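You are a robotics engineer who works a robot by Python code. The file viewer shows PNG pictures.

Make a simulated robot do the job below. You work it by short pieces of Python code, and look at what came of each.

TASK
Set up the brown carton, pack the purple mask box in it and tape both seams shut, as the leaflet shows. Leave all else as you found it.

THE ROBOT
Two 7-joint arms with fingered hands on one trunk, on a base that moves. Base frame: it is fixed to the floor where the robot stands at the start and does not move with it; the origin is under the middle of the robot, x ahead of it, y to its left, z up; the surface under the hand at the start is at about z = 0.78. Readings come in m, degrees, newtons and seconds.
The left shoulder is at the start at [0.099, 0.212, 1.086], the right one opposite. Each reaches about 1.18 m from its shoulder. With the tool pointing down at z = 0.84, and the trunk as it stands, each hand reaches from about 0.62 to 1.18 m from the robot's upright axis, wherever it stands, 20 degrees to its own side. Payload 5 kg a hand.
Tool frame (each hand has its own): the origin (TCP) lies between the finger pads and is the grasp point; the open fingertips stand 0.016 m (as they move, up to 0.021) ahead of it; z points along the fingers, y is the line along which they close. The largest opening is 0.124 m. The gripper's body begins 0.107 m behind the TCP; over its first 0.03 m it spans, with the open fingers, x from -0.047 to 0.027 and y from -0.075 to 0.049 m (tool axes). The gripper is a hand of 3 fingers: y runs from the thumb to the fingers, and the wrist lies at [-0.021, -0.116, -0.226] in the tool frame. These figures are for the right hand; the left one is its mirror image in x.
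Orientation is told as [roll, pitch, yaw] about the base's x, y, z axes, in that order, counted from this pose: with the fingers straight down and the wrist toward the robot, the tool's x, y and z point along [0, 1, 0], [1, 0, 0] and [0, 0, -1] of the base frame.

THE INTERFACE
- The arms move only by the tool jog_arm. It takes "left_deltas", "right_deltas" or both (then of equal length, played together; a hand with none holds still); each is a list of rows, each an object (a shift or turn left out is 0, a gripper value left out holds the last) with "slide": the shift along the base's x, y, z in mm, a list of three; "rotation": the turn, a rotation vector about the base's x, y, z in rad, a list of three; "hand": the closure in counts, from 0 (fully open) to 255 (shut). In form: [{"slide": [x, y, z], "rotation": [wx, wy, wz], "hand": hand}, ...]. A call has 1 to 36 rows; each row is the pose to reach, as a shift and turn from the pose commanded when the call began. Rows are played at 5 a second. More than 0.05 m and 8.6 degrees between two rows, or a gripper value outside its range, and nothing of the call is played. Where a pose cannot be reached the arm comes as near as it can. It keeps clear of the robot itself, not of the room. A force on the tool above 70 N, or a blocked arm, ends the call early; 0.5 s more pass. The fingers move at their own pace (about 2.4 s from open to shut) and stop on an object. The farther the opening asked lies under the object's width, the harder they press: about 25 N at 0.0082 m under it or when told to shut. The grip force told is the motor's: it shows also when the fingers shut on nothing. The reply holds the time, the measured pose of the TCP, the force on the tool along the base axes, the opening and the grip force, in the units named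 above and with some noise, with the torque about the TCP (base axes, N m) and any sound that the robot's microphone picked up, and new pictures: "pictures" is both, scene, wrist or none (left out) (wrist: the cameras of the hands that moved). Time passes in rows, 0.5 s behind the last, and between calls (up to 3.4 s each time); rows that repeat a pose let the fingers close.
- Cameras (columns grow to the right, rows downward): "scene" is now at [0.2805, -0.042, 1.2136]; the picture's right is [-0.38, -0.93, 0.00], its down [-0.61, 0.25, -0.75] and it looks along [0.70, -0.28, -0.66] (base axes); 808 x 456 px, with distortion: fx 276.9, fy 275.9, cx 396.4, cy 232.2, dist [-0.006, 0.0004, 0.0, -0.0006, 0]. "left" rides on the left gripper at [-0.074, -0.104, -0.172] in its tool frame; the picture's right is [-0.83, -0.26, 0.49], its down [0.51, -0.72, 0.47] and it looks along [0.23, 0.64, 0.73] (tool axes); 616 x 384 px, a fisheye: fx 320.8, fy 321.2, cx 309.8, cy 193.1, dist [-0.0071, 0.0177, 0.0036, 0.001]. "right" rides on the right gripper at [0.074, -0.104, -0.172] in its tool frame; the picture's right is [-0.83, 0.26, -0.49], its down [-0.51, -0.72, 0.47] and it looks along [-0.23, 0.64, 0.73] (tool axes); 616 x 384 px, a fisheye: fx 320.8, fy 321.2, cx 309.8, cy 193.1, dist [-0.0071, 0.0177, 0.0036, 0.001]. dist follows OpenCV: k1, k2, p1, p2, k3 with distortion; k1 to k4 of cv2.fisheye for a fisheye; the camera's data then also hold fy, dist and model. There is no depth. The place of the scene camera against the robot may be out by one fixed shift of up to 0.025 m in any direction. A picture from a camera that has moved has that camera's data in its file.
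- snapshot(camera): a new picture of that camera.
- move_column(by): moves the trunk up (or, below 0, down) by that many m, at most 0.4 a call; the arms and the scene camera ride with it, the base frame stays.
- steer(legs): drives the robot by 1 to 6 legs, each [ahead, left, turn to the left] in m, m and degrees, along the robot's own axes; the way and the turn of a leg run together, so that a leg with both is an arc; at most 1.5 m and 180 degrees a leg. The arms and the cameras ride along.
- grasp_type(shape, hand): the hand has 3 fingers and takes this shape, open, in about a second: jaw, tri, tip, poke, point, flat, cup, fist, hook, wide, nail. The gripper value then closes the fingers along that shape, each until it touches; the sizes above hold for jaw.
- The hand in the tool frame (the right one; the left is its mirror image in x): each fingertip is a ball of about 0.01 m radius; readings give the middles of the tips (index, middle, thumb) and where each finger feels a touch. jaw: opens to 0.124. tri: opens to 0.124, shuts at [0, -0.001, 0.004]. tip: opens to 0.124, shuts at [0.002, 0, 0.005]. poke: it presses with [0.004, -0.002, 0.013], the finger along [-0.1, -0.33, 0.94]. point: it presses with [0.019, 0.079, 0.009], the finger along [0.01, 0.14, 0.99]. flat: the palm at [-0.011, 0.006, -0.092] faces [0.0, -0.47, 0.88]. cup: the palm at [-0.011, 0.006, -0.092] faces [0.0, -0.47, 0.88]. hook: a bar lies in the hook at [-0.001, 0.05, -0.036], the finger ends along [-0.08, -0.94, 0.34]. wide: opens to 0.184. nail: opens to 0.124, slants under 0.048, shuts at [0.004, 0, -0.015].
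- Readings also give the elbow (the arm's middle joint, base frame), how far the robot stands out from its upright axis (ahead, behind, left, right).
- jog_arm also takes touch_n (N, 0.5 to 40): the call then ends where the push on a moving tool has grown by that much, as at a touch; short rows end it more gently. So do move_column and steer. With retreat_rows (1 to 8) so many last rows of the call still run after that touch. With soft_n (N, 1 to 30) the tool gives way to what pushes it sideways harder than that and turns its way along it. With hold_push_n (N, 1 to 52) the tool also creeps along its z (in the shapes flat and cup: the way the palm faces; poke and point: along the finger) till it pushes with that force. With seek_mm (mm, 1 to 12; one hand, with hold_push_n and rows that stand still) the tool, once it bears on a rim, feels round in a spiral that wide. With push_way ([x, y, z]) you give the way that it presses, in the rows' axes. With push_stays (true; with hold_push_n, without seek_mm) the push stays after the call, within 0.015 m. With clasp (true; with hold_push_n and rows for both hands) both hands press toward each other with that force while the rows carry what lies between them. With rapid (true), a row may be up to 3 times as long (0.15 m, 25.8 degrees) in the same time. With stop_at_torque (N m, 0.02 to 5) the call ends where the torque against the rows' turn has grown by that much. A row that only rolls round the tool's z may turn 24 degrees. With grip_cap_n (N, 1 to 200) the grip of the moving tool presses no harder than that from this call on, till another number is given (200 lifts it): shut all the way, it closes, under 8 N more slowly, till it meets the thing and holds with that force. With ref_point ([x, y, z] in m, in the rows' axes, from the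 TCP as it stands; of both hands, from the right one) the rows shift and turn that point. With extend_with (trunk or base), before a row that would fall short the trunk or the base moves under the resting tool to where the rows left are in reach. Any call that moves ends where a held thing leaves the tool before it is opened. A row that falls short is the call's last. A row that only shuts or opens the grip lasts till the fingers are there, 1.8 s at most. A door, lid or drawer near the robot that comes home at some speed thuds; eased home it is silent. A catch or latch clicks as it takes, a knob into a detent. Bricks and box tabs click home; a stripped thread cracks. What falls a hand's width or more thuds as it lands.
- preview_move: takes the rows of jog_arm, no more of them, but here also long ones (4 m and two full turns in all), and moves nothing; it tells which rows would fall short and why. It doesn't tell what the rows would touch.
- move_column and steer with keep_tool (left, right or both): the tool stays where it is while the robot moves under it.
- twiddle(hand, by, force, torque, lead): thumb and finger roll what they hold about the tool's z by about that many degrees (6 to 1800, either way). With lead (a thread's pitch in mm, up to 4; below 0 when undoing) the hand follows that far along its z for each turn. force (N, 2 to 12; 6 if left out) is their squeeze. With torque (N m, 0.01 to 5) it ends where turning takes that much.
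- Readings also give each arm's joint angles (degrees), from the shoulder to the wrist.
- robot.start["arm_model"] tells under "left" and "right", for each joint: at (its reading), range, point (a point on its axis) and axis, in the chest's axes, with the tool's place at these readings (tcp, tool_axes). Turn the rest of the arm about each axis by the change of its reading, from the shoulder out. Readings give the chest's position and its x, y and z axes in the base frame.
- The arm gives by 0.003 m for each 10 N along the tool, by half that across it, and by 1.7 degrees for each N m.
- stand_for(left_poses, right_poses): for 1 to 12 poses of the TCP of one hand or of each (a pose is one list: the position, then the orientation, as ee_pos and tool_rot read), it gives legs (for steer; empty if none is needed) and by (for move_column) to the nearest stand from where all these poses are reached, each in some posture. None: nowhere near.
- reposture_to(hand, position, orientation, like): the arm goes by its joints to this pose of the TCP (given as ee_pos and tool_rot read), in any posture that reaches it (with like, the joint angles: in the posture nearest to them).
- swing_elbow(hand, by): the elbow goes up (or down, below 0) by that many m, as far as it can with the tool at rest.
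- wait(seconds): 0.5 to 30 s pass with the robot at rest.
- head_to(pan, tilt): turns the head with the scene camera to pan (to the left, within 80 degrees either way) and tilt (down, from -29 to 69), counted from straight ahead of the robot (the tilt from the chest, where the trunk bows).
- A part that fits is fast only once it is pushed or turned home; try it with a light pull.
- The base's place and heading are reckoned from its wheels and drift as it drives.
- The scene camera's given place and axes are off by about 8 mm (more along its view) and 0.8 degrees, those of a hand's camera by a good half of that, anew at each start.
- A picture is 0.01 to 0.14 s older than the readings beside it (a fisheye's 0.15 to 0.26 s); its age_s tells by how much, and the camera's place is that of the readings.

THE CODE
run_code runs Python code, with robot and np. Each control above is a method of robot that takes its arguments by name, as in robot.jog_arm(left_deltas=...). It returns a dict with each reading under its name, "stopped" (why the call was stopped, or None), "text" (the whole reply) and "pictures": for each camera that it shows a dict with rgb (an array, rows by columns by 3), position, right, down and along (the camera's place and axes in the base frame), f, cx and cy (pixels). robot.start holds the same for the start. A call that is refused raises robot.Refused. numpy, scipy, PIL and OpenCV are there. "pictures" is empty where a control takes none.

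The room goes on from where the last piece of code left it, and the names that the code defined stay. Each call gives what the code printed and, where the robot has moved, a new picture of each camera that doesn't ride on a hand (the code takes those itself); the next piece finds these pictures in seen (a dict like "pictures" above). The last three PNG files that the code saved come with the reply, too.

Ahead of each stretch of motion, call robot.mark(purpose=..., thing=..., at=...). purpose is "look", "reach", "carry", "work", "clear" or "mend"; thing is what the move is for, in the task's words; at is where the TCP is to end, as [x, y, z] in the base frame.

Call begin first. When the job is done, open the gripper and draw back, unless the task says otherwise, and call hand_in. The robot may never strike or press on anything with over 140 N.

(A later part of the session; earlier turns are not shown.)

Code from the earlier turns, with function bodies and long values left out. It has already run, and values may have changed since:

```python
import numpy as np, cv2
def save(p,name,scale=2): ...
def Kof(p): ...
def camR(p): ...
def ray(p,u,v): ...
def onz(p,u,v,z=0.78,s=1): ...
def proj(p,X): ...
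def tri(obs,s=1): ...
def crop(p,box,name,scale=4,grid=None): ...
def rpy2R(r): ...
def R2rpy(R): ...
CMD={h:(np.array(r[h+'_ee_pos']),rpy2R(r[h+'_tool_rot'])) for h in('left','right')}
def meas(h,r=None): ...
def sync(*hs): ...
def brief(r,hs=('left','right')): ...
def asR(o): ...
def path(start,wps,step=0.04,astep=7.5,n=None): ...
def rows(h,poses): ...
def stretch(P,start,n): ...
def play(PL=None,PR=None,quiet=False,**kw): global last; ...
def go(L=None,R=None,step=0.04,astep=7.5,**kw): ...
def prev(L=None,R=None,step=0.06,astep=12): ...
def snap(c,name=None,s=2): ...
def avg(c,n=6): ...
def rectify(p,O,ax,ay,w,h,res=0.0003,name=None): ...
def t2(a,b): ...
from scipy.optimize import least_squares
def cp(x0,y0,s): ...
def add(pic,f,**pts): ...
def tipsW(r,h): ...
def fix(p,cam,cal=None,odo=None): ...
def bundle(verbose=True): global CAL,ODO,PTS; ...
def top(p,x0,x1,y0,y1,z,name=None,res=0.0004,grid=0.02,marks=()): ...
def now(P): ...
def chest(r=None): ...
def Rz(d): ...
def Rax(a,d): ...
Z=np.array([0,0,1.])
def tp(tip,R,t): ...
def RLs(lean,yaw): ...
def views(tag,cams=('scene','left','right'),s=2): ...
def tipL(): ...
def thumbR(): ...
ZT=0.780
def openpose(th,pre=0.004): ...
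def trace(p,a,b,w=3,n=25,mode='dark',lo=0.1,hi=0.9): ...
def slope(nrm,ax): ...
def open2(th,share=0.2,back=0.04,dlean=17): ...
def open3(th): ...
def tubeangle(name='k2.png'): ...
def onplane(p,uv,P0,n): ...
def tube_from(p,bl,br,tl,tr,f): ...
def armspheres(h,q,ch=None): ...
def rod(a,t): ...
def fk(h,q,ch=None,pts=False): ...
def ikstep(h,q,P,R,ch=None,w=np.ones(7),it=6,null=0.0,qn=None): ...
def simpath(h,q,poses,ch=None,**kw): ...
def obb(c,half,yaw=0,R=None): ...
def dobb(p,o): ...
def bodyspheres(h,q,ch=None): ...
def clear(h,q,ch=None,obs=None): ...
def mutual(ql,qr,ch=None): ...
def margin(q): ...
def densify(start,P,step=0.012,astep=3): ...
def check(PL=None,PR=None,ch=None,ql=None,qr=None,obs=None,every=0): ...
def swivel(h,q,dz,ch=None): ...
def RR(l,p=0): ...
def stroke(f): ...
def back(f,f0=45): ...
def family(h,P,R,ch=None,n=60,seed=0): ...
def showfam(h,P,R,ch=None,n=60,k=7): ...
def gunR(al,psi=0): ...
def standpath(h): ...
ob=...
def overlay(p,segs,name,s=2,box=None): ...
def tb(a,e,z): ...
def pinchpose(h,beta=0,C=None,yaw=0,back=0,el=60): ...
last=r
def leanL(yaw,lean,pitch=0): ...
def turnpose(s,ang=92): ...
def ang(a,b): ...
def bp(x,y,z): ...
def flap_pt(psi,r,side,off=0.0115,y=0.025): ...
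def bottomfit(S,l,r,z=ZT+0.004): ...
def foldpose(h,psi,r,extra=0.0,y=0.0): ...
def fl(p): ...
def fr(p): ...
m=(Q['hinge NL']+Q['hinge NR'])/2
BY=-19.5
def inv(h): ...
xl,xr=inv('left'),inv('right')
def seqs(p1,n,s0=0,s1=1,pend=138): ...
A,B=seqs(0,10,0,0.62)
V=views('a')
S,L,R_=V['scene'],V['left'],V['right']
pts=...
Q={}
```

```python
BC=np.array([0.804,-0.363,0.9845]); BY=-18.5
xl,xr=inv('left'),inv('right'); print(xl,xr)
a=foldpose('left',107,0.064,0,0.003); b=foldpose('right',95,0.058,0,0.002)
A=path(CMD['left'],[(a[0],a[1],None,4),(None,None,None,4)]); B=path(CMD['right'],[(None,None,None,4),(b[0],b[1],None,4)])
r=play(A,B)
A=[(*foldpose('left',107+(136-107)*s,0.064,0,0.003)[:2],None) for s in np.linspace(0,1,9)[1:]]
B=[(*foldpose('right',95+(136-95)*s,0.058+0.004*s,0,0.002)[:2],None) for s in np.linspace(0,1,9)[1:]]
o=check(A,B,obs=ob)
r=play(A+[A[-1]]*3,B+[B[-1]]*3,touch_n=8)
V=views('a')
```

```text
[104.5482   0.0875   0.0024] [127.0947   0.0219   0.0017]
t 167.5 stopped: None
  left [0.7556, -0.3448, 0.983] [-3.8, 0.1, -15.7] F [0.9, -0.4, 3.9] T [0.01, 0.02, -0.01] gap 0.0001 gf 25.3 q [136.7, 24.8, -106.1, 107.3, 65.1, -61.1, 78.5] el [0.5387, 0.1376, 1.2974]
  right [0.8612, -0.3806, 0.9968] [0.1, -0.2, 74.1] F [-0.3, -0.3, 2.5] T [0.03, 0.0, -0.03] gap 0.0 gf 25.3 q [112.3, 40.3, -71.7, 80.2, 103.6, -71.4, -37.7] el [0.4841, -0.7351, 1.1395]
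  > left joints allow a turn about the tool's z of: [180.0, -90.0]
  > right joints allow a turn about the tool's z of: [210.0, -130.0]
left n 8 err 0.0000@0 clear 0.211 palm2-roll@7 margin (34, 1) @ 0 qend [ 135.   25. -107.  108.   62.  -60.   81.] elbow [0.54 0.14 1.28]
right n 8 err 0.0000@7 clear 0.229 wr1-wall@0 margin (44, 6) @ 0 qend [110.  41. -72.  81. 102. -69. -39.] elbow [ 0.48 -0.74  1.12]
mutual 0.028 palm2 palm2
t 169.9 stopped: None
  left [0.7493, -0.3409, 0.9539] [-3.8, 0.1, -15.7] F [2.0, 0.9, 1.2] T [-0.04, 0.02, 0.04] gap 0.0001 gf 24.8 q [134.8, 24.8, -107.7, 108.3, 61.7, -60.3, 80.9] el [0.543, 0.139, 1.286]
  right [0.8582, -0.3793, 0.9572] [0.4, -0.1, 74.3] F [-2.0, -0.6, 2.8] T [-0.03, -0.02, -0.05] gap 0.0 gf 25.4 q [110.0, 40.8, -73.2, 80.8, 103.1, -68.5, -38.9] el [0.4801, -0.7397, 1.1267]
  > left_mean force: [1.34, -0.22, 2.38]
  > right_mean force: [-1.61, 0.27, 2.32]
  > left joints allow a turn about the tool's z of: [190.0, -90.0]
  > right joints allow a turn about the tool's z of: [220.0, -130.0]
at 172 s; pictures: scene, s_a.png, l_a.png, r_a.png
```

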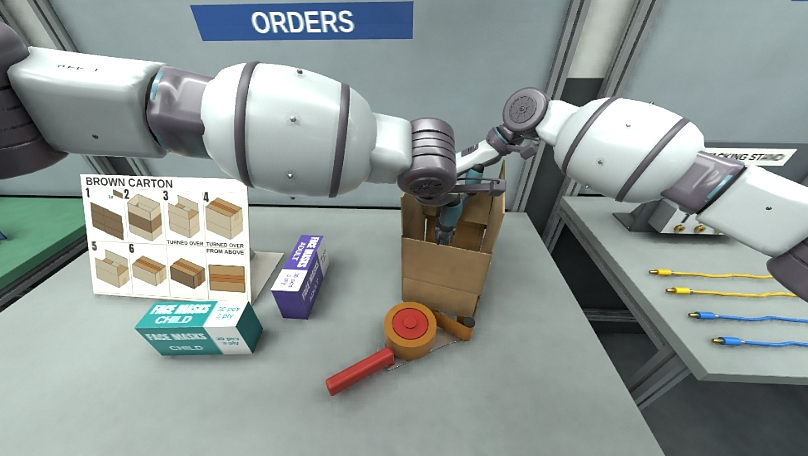

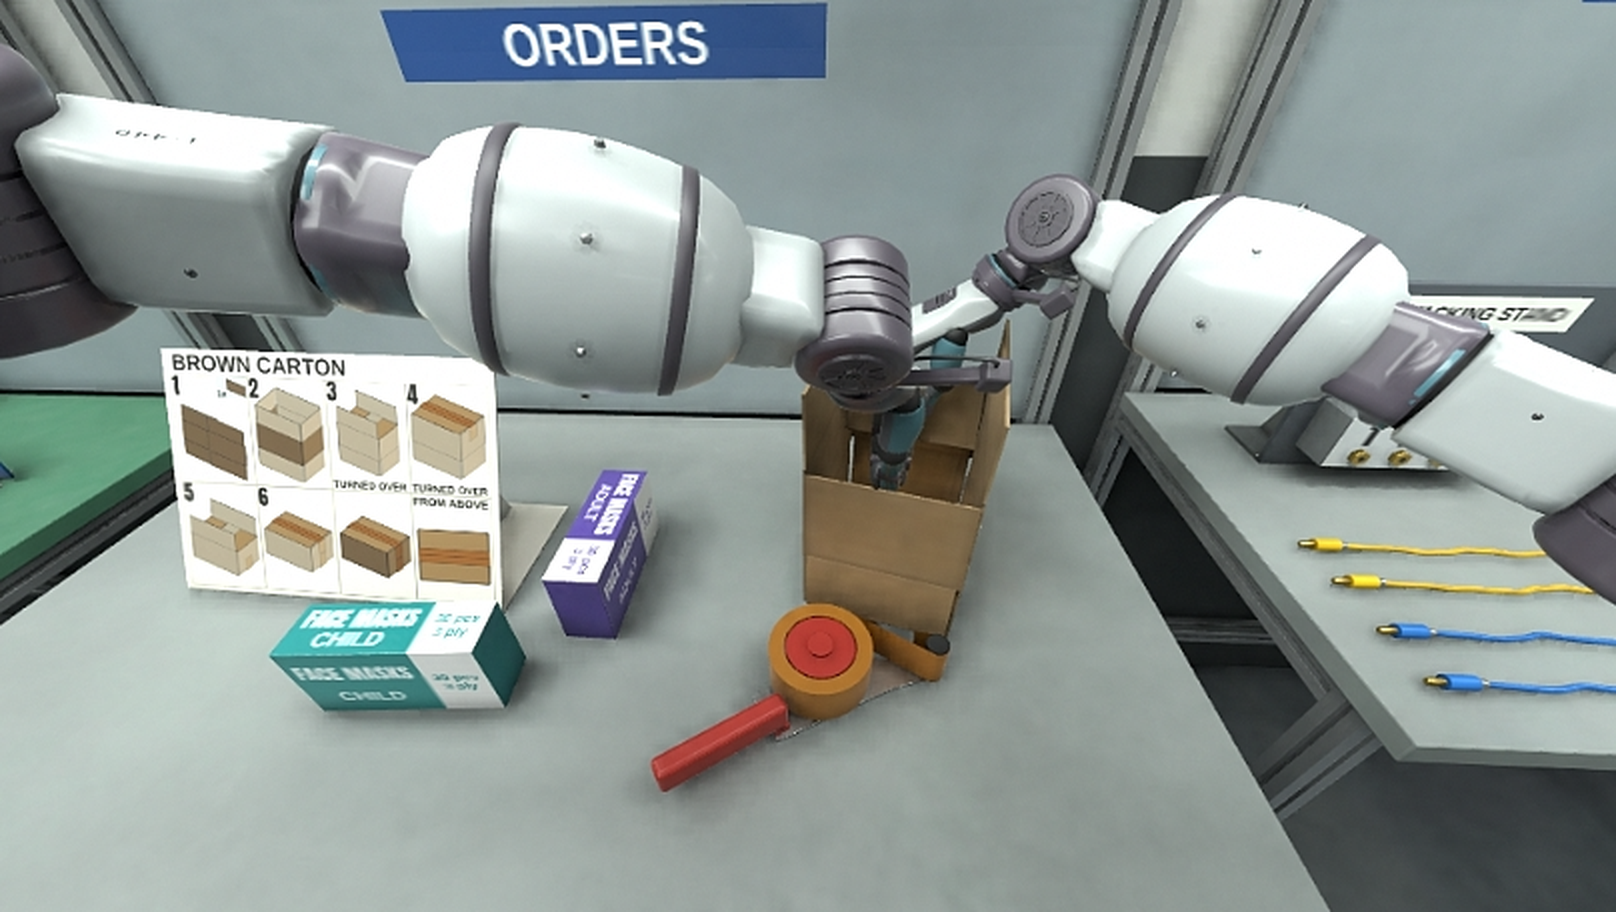

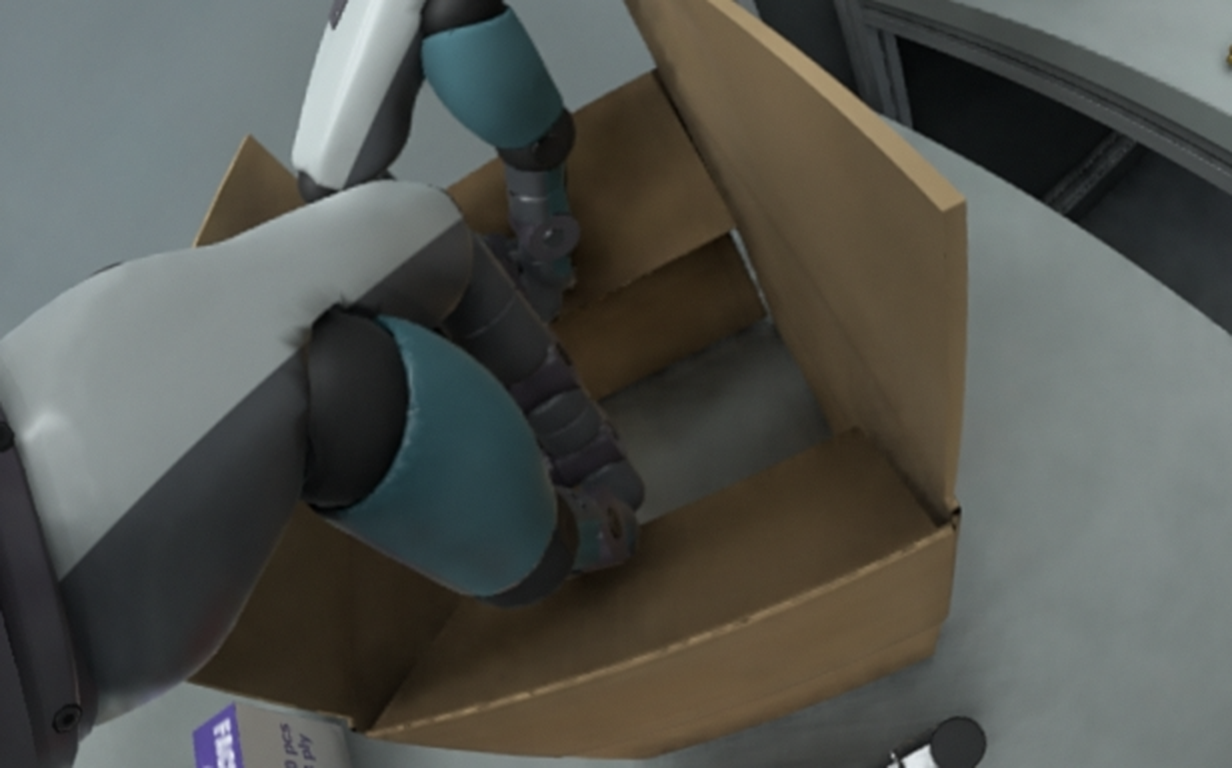

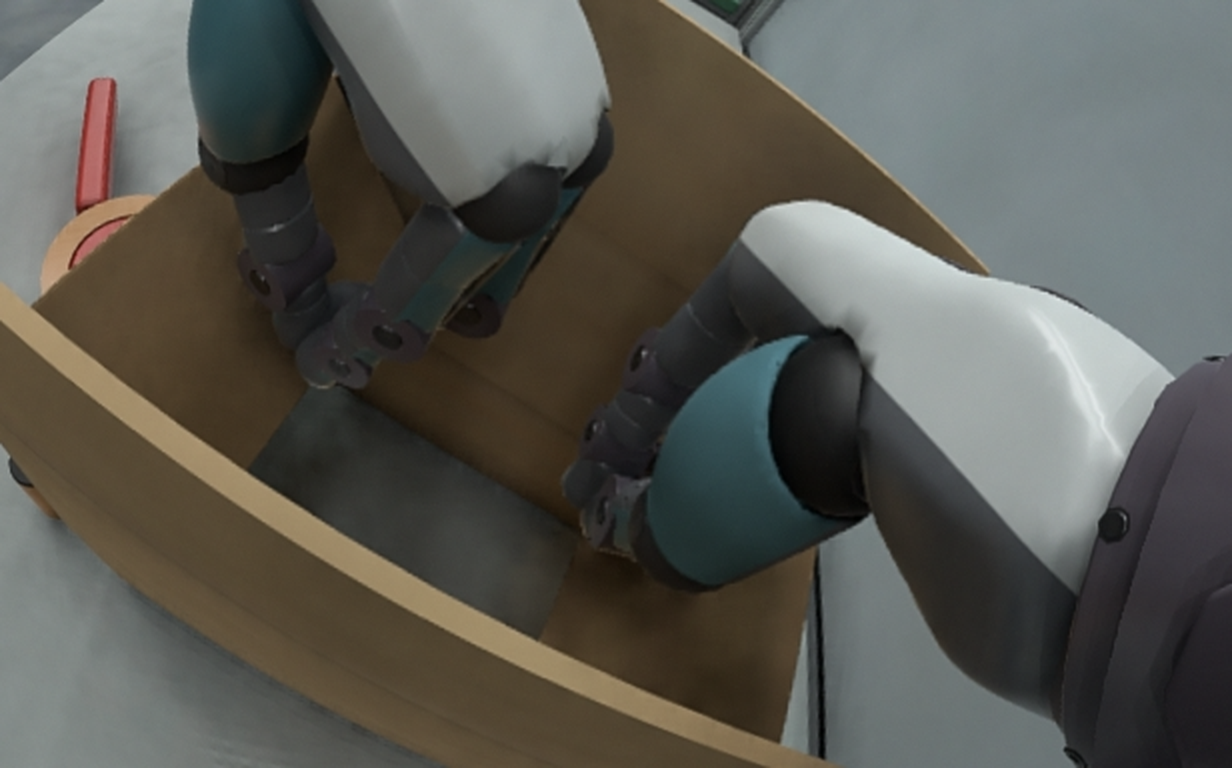

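```python
def outsideL(psi,r,extra=0,x=-0.06,R=None,balls=None,h='left'):
    side=1 if h=='left' else -1
    B=(balls)@R.T; a=np.radians(psi); d=Rz(BY)@np.array([0,-side*np.sin(a),np.cos(a)]); n=Rz(BY)@np.array([0,side*np.cos(a),np.sin(a)])
    return (bp(x,side*0.0845,0.003)+d*r+n*(0.011+extra-(B@n).min()),R,None)
A=[(*foldpose('left',p,0.062,0,0.003)[:2],None) for p in (125,112,100,88)]; B=[(*foldpose('right',p,0.06,0,0.002)[:2],None) for p in (125,112,100,88)]
A+=path(A[-1][:2],[(A[-1][0]+Z*0.11,None)],0.03); B+=path(B[-1][:2],[(B[-1][0]+Z*0.11,None)],0.03)
robot.mark(purpose='clear',thing='brown carton',at=list(B[-1][0]))
r=play(A,B)
V=views('a')
```

```text
t 173.7 stopped: None
  left [0.7522, -0.3421, 1.1115] [-3.7, 0.1, -15.6] F [0.1, 0.0, -0.3] T [-0.01, 0.0, 0.0] gap 0.0001 gf 25.0 q [144.8, 25.6, -100.0, 105.0, 77.7, -66.6, 71.0] el [0.5156, 0.1469, 1.3558]
  right [0.8601, -0.3804, 1.1106] [0.4, -0.1, 74.3] F [0.7, -0.1, 0.5] T [0.0, 0.05, 0.01] gap 0.0 gf 24.9 q [120.8, 38.8, -70.3, 77.6, 107.1, -78.6, -34.8] el [0.4946, -0.7253, 1.1965]
  > left joints allow a turn about the tool's z of: [190.0, -90.0]
  > right joints allow a turn about the tool's z of: [220.0, -80.0]
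at 174 s; pictures: scene, s_a.png, l_a.png, r_a.png
```

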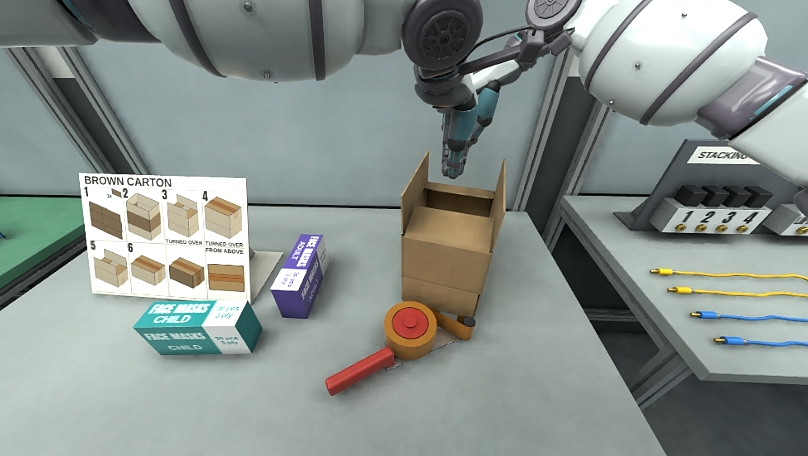

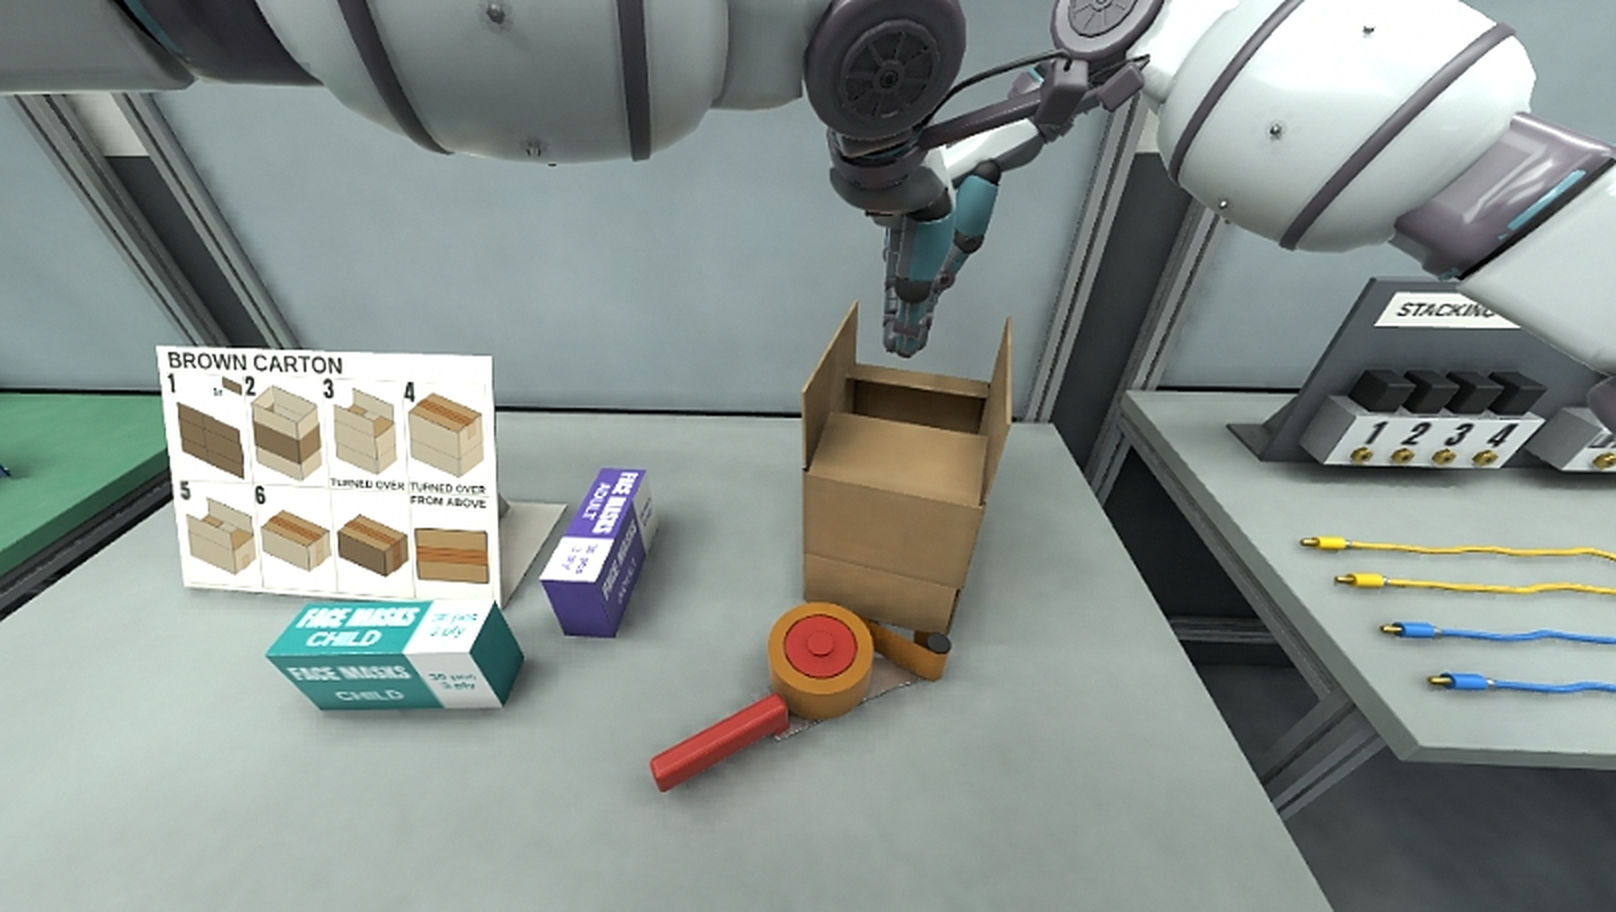

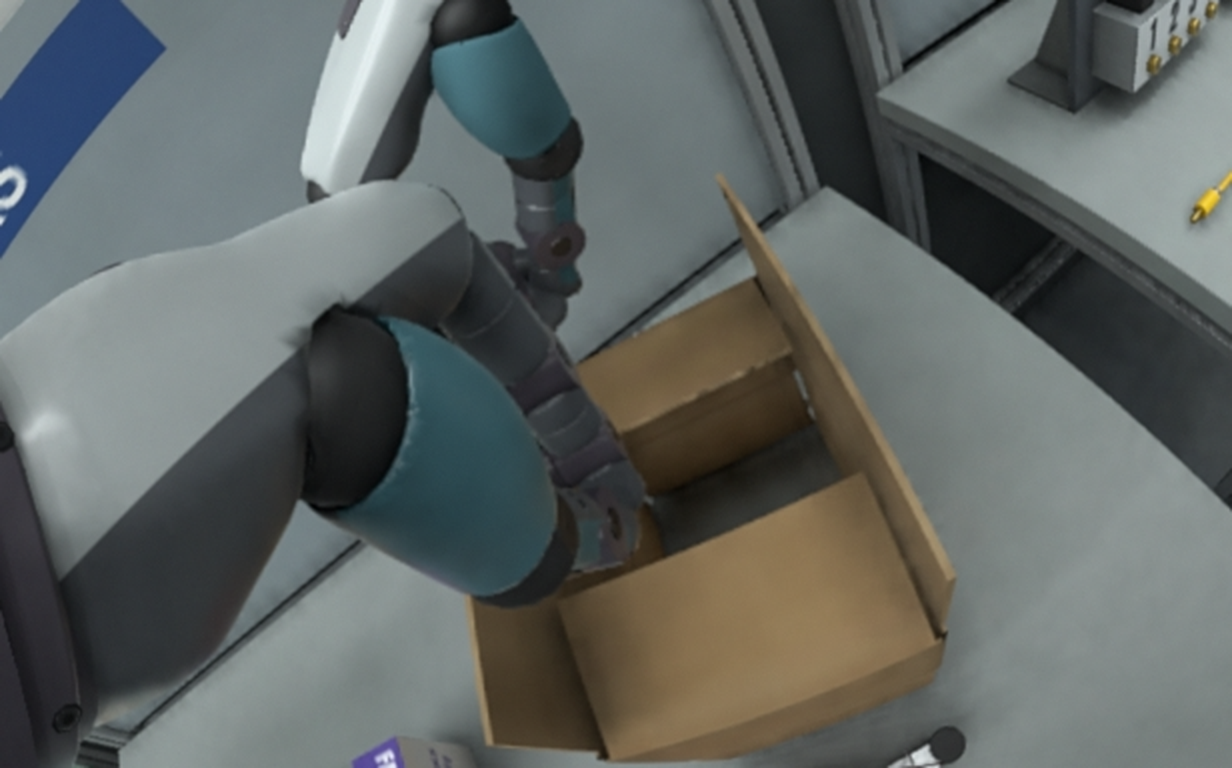

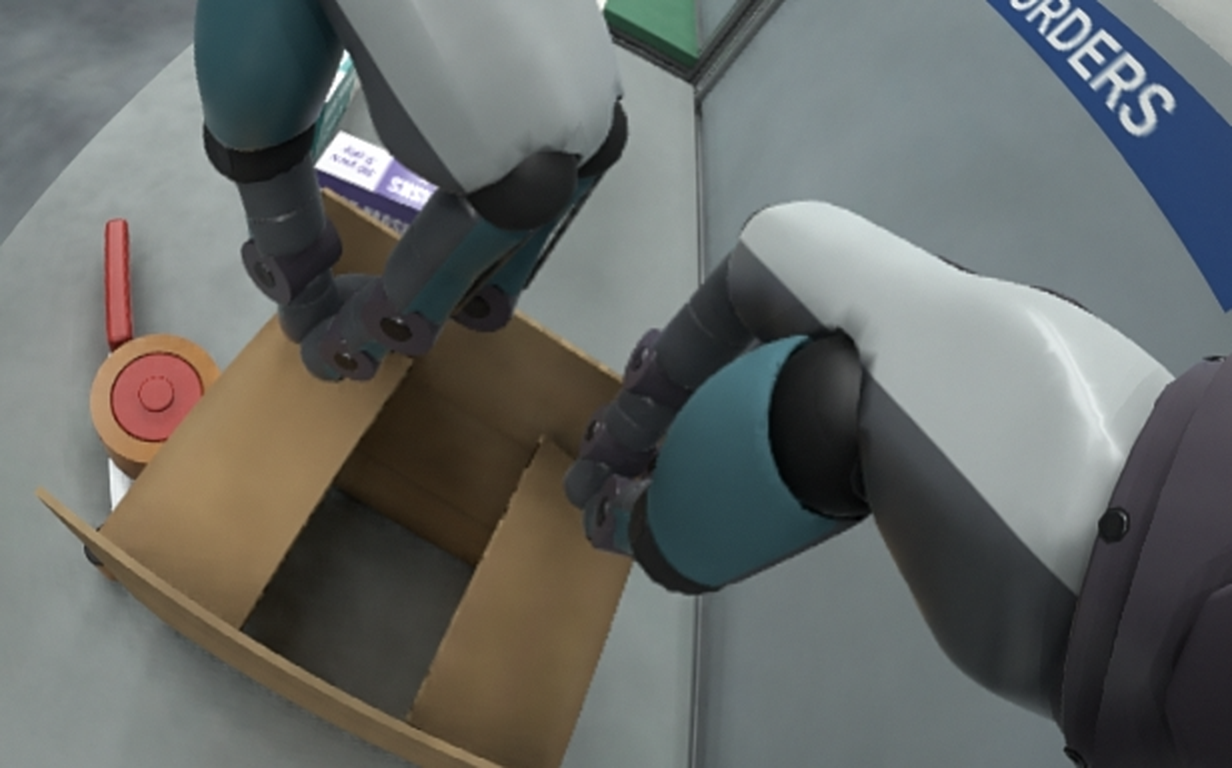

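```python
S,L,R_=V['scene'],V['left'],V['right']
pts={'hinge NR':[(S,981,504),(L,943,637)],'hinge NL':[(S,805,471),(L,603,757)],'near tip R':[(S,987,436),(L,861,474)],'near tip L':[(S,832,412),(L,560,601)],'far tip R':[(S,989,397),(L,790,349)],'far tip L':[(S,846,378),(R_,542,436)],'longR near':[(S,1011,425),(L,952,581),(R_,41,493)],'longR far':[(S,1009,317),(L,720,176)],'longL near':[(S,803,389),(L,488,744),(R_,326,190)]}
Q={}
for k,v in pts.items(): Q[k],e=tri(v,2); print(k,Q[k],e)
Q['longL far']=onz(S,857,301,1.0735,2)
print(ang('longR near','longR far'),ang('longL near','longL far'),ang('hinge NR','hinge NL'),ang('far tip R','far tip L'),np.mean([Q[k] for k in Q if k.startswith('long')],0))
for k in Q:
    if 'tip' in k: print(k,90-np.degrees(np.arcsin((Q[k][2]-0.986)/0.084)))
```

```text
hinge NR [ 0.6654 -0.4071  0.9856] [0.0006, 0.0006]
hinge NL [ 0.7222 -0.2457  0.983 ] [0.0004, 0.0004]
near tip R [ 0.7432 -0.4295  1.0081] [0.0005, 0.0005]
near tip L [ 0.7967 -0.277   1.0057] [0.0005, 0.0005]
far tip R [ 0.8222 -0.4538  1.0069] [0.0016, 0.0016]
far tip L [ 0.8705 -0.2982  1.0074] [0.0011, 0.0011]
longR near [ 0.6667 -0.4131  1.0724] [0.0013, 0.0019, 0.0007]
longR far [ 0.8901 -0.4847  1.0725] [0.0002, 0.0002]
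longL near [ 0.725  -0.2442  1.0752] [0.0004, 0.0004, 0.0004]
(np.float64(-17.8), np.float64(0.2345)) (np.float64(-18.2), np.float64(0.2282)) (np.float64(70.6), np.float64(0.1711)) (np.float64(72.7), np.float64(0.163)) [ 0.8059 -0.3643  1.0734]
near tip R 74.74436559888532
near tip L 76.42485147479775
far tip R 75.5914343026657
far tip L 75.25796026414197
at 174 s; pictures: none, as the robot has not moved
```

```python
BC=np.array([0.8059,-0.3643,0.9845]); BY=-18.0
Rf=rpy2R([0,0,BY-90]); Rg=rpy2R([0,0,BY+90])
ps=np.linspace(78,156,11)
A=[(*foldpose('left',p,np.interp(p,[78,156],[0.062,0.066]),0,-0.012)[:2],None) for p in ps]
B=[(*foldpose('right',p,np.interp(p,[78,156],[0.062,0.066]),0,0.012)[:2],None) for p in ps]
A0=path(CMD['left'],[(A[0][0]+Z*0.085+Rz(BY)@[-0.01,0,0],Rf),(A[0][0]+Z*0.01,Rf)],0.03,8); B0=path(CMD['right'],[(B[0][0]+Z*0.085+Rz(BY)@[0.01,0,0],Rg,None,12),(B[0][0]+Z*0.01,Rg)],0.03,8)
print(len(A0),len(B0),A[-1][0],B[-1][0])
o=check(A0+A,stretch(B0,CMD['right'],len(A0))+B,obs=ob,every=6)
for h in o: 
    S_=bodyspheres(h,o[h][-1]); print(h,{k:(Rz(-BY)@(S_[k][0]-BC)).round(3) for k in('cam','flange','palm1','palm2')})
```

```text
15 15 [ 0.7322 -0.353   0.9325] [ 0.8732 -0.3736  0.9355]
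left n 26 err 0.0000@16 clear 0.170 f21-leaf@25 margin (26, 1) @ 0 qend [116.  24. -86.  87. 113. -66. -50.] elbow [0.56 0.13 1.15]
    0 [144.  27. -99. 105.  79. -63.  62.] 0.341 f21-leaf
    6 [134.  29. -89.  97. 104. -58.  -1.] 0.277 f21-leaf
    12 [125.  22. -82.  84. 119. -74. -47.] 0.235 f21-leaf
    18 [120.  22. -84.  83. 116. -70. -51.] 0.190 f21-leaf
    24 [117.  23. -86.  86. 114. -67. -51.] 0.171 f21-leaf
right n 26 err 0.0000@25 clear 0.215 wr1-wall@11 margin (36, 6) @ 0 qend [109.  40. -74.  79. 101. -66. -38.] elbow [ 0.49 -0.73  1.12]
    0 [121.  39. -70.  77. 107. -79. -35.] 0.226 wr1-wall
    6 [121.  38. -71.  76. 106. -78. -34.] 0.220 wr1-wall
    12 [119.  38. -72.  77. 105. -75. -34.] 0.218 wr1-wall
    18 [113.  40. -73.  82. 102. -69. -34.] 0.233 wr1-wall
    24 [110.  40. -74.  80. 101. -67. -37.] 0.226 wr1-wall
mutual 0.038 palm2 palm2
left {'cam': array([-0.148,  0.092,  0.126]), 'flange': array([-0.059,  0.063,  0.123]), 'palm1': array([-0.069,  0.013,  0.083]), 'palm2': array([-0.071, -0.037,  0.053])}
right {'cam': array([-0.007, -0.092,  0.129]), 'flange': array([ 0.082, -0.063,  0.126]), 'palm1': array([ 0.072, -0.013,  0.086]), 'palm2': array([0.07 , 0.037, 0.056])}
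at 174 s; pictures: none, as the robot has not moved
```

```python
V=views('r1')
print(BC,BY)
for a,b in zip(A0+A,B0+B):
    print(np.round(a[0],3),np.round(R2rpy(a[1]),0),a[2],'|',np.round(b[0],3),np.round(R2rpy(b[1]),0),b[2])
```

```text
[ 0.8059 -0.3643  0.9845] -18.0
[ 0.749 -0.343  1.113] [ -4.  -0. -23.] None | [ 0.863 -0.38   1.112] [ 0.  0. 74.] None
[ 0.747 -0.344  1.112] [ -3.  -0. -31.] None | [ 0.864 -0.379  1.111] [ 0.  0. 74.] None
[ 0.746 -0.345  1.111] [ -3.  -1. -39.] None | [ 0.865 -0.379  1.11 ] [ 0.  0. 74.] None
[ 0.745 -0.346  1.11 ] [ -3.  -1. -46.] None | [ 0.867 -0.378  1.108] [ 0.  0. 74.] None
[ 0.743 -0.347  1.109] [ -2.  -1. -54.] None | [ 0.868 -0.378  1.107] [ 0.  0. 73.] None
[ 0.742 -0.348  1.108] [ -2.  -1. -62.] None | [ 0.87  -0.378  1.106] [ 0.  0. 73.] None
[ 0.74  -0.349  1.107] [ -2.  -1. -70.] None | [ 0.871 -0.377  1.105] [ 0.  0. 73.] None
[ 0.739 -0.35   1.105] [ -1.  -1. -77.] None | [ 0.872 -0.377  1.104] [ 0.  0. 73.] None
[ 0.738 -0.35   1.104] [ -1.  -1. -85.] None | [ 0.874 -0.376  1.103] [ 0.  0. 73.] None
[ 0.736 -0.351  1.103] [ -1.  -0. -93.] None | [ 0.875 -0.376  1.102] [ 0.  0. 72.] None
[ 0.735 -0.352  1.102] [  -0.   -0. -100.] None | [ 0.877 -0.376  1.101] [ 0.  0. 72.] None
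[ 0.733 -0.353  1.101] [   0.    0. -108.] None | [ 0.878 -0.375  1.1  ] [ 0.  0. 72.] None
[ 0.737 -0.354  1.076] [   0.    0. -108.] None | [ 0.875 -0.374  1.075] [ 0.  0. 72.] None
[ 0.74  -0.355  1.051] [   0.    0. -108.] None | [ 0.872 -0.373  1.05 ] [ 0.  0. 72.] None
[ 0.743 -0.356  1.026] [   0.    0. -108.] None | [ 0.869 -0.372  1.025] [ 0.  0. 72.] None
[ 0.743 -0.356  1.016] [   0.    0. -108.] None | [ 0.869 -0.372  1.015] [ 0.  0. 72.] None
[ 0.747 -0.358  1.006] [   0.    0. -108.] None | [ 0.865 -0.371  1.006] [ 0.  0. 72.] None
[ 0.75  -0.359  0.997] [   0.    0. -108.] None | [ 0.862 -0.37   0.998] [ 0.  0. 72.] None
[ 0.751 -0.359  0.989] [   0.    0. -108.] None | [ 0.86  -0.369  0.991] [ 0.  0. 72.] None
[ 0.752 -0.359  0.981] [   0.    0. -108.] None | [ 0.859 -0.369  0.983] [ 0.  0. 72.] None
[ 0.751 -0.359  0.972] [   0.    0. -108.] None | [ 0.859 -0.369  0.976] [ 0.  0. 72.] None
[ 0.75  -0.359  0.964] [   0.    0. -108.] None | [ 0.859 -0.369  0.968] [ 0.  0. 72.] None
[ 0.747 -0.358  0.955] [   0.    0. -108.] None | [ 0.861 -0.37   0.959] [ 0.  0. 72.] None
[ 0.743 -0.357  0.947] [   0.    0. -108.] None | [ 0.864 -0.371  0.951] [ 0.  0. 72.] None
[ 0.738 -0.355  0.94 ] [   0.    0. -108.] None | [ 0.868 -0.372  0.943] [ 0.  0. 72.] None
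[ 0.732 -0.353  0.932] [   0.    0. -108.] None | [ 0.873 -0.374  0.935] [ 0.  0. 72.] None
at 174 s; pictures: s_r1.png, l_r1.png, r_r1.png
```

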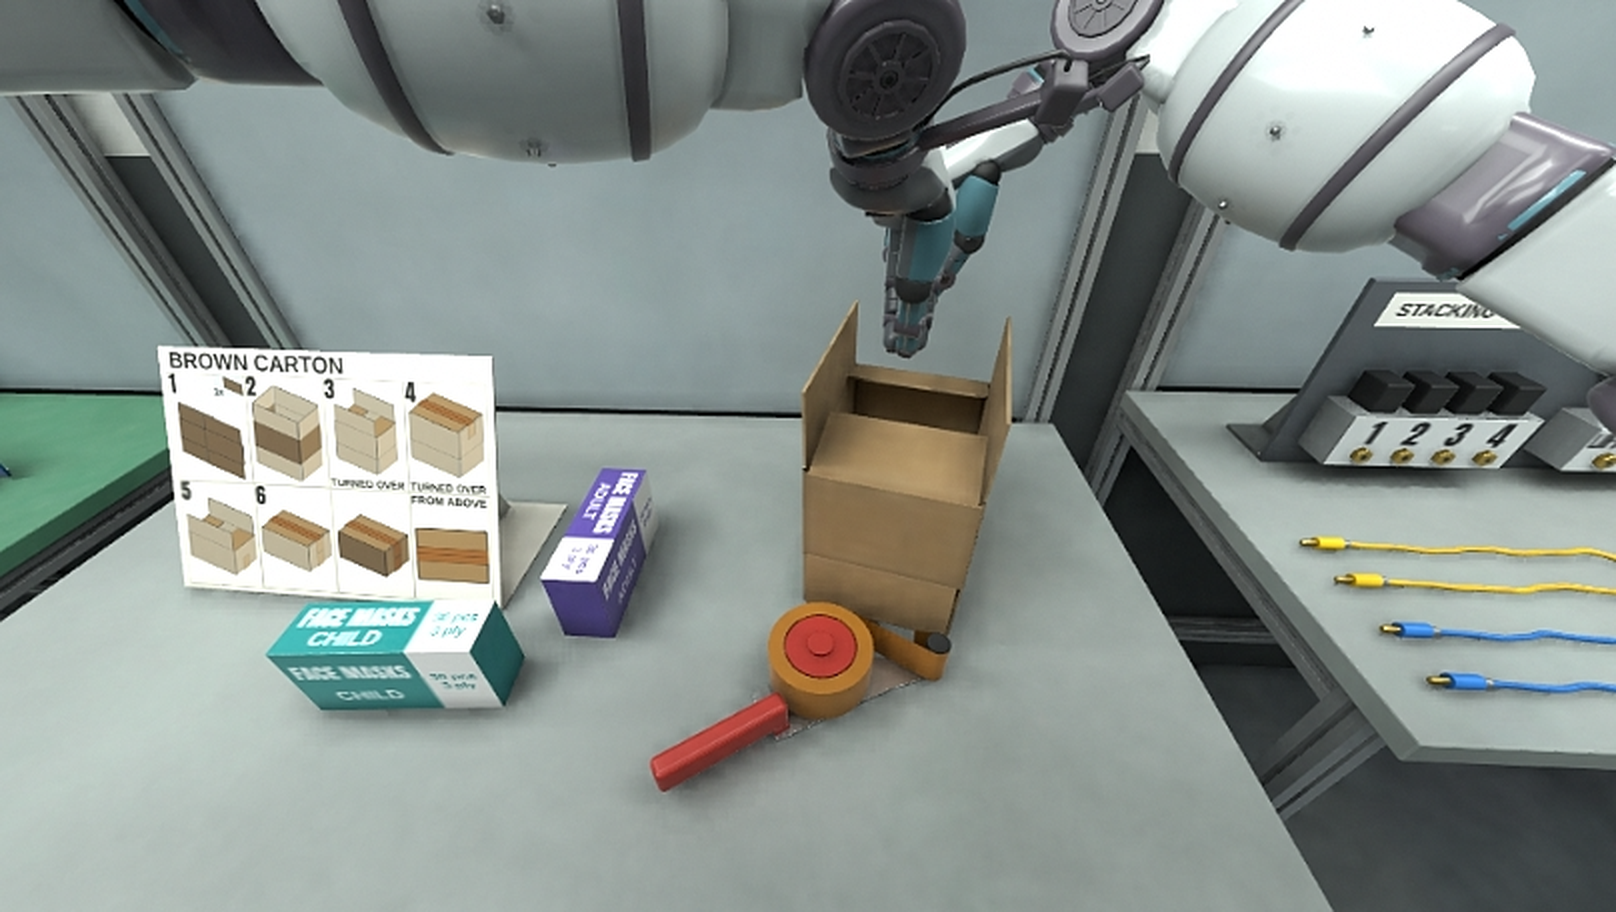

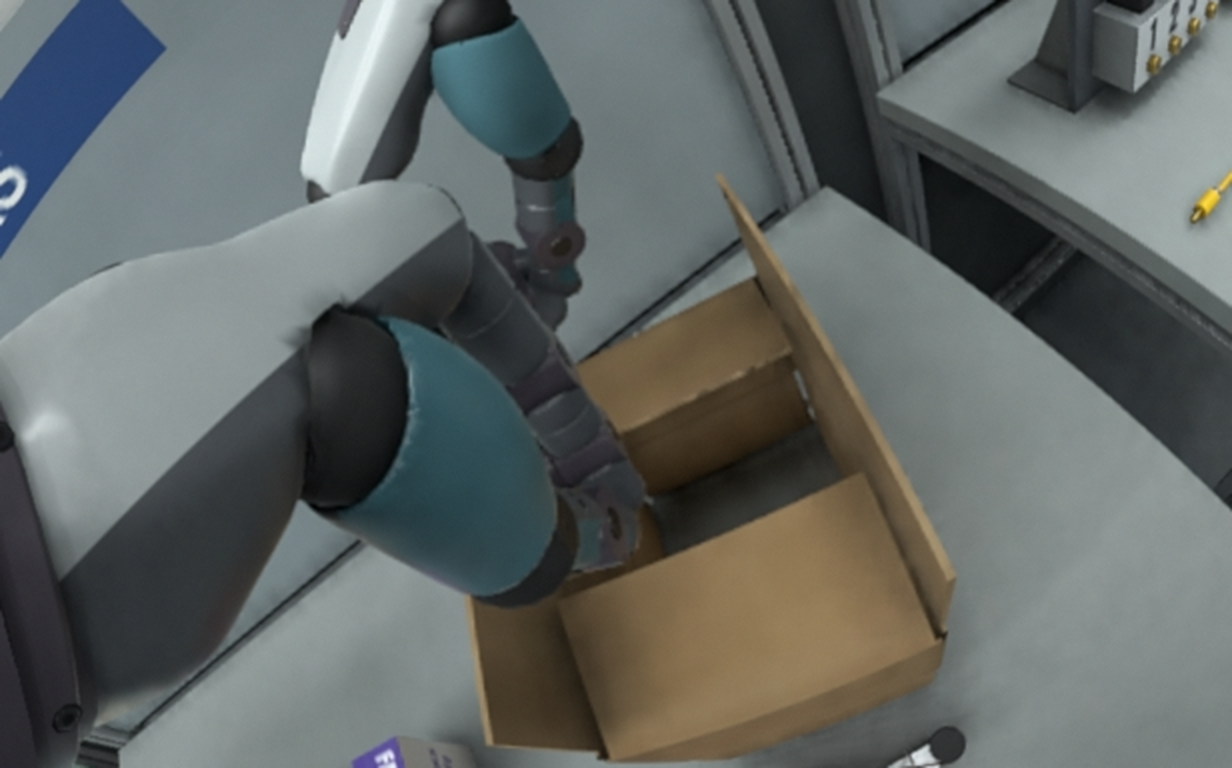

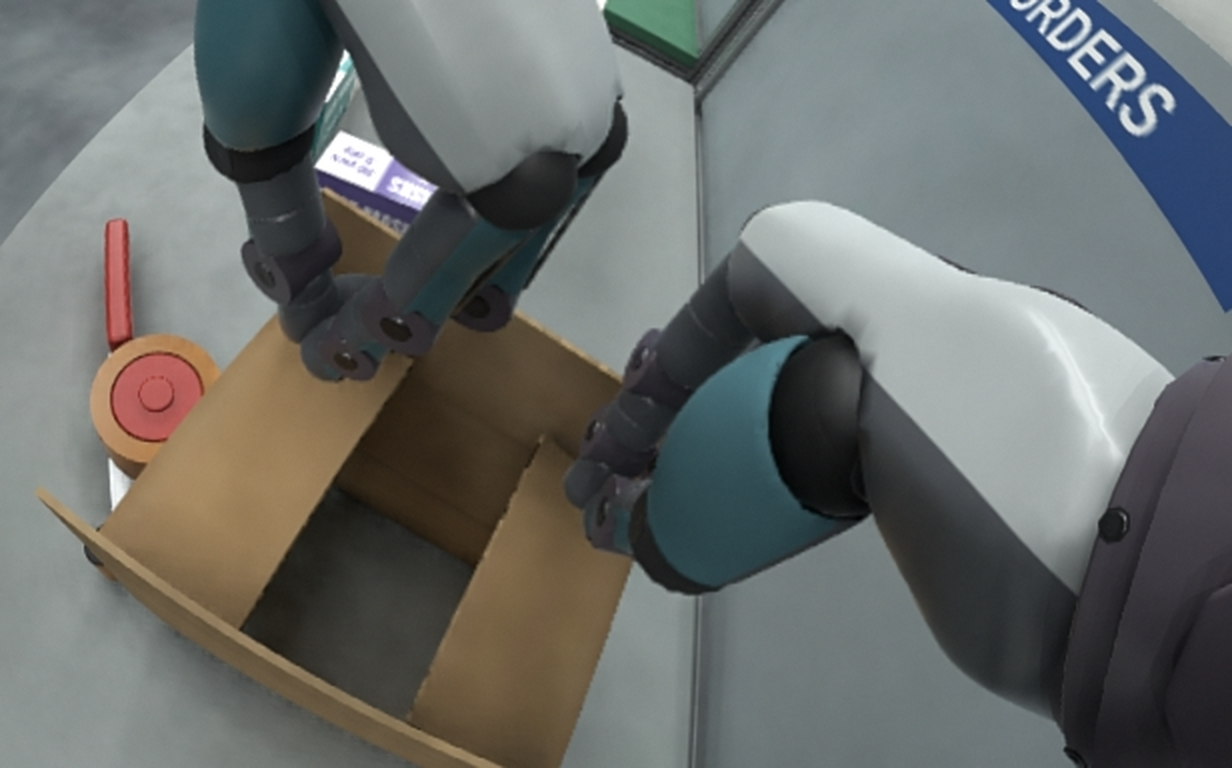

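```python
robot.mark(purpose="work",thing="brown carton's short bottom flaps",at=[float(x) for x in A[-1][0]])
r=play(A0,B0)
if not r['stopped']:
    r=play(A+[A[-1]]*3,B+[B[-1]]*3,touch_n=8)
V=views('r2')
```

```text
t 177.8 stopped: None
  left [0.7452, -0.3566, 1.0256] [0.1, -0.1, -107.6] F [0.0, 0.0, -0.8] T [0.01, 0.01, -0.02] gap 0.0001 gf 24.6 q [121.2, 22.1, -83.0, 83.9, 116.6, -71.3, -48.5] el [0.5611, 0.119, 1.1973]
  right [0.8691, -0.3719, 1.0239] [0.3, -0.1, 72.1] F [-0.4, 1.0, 0.1] T [0.01, 0.04, -0.04] gap 0.0 gf 25.5 q [114.4, 39.2, -71.8, 79.1, 103.4, -72.0, -34.9] el [0.4918, -0.7262, 1.1572]
  > left joints allow a turn about the tool's z of: [80.0, -150.0]
  > right joints allow a turn about the tool's z of: [60.0, -120.0]
t 182.6 stopped: None
  left [0.7327, -0.3531, 0.9322] [0.2, -0.1, -107.5] F [1.5, -0.3, 2.6] T [-0.03, -0.01, -0.01] gap 0.0001 gf 25.0 q [116.1, 23.6, -86.8, 86.8, 113.2, -65.2, -50.3] el [0.5553, 0.1298, 1.1506]
  right [0.8723, -0.3732, 0.9352] [0.3, -0.1, 72.1] F [-2.8, 0.5, 1.5] T [-0.01, -0.01, -0.03] gap 0.0 gf 25.7 q [108.9, 39.4, -73.7, 78.8, 101.6, -66.5, -38.2] el [0.4879, -0.7272, 1.1133]
  > left_mean force: [1.2, -0.66, 1.71]
  > right_mean force: [-2.01, 0.38, 1.1]
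  > left joints allow a turn about the tool's z of: [80.0, -160.0]
  > right joints allow a turn about the tool's z of: [60.0, -130.0]
at 183 s; pictures: scene, s_r2.png, l_r2.png, r_r2.png
```

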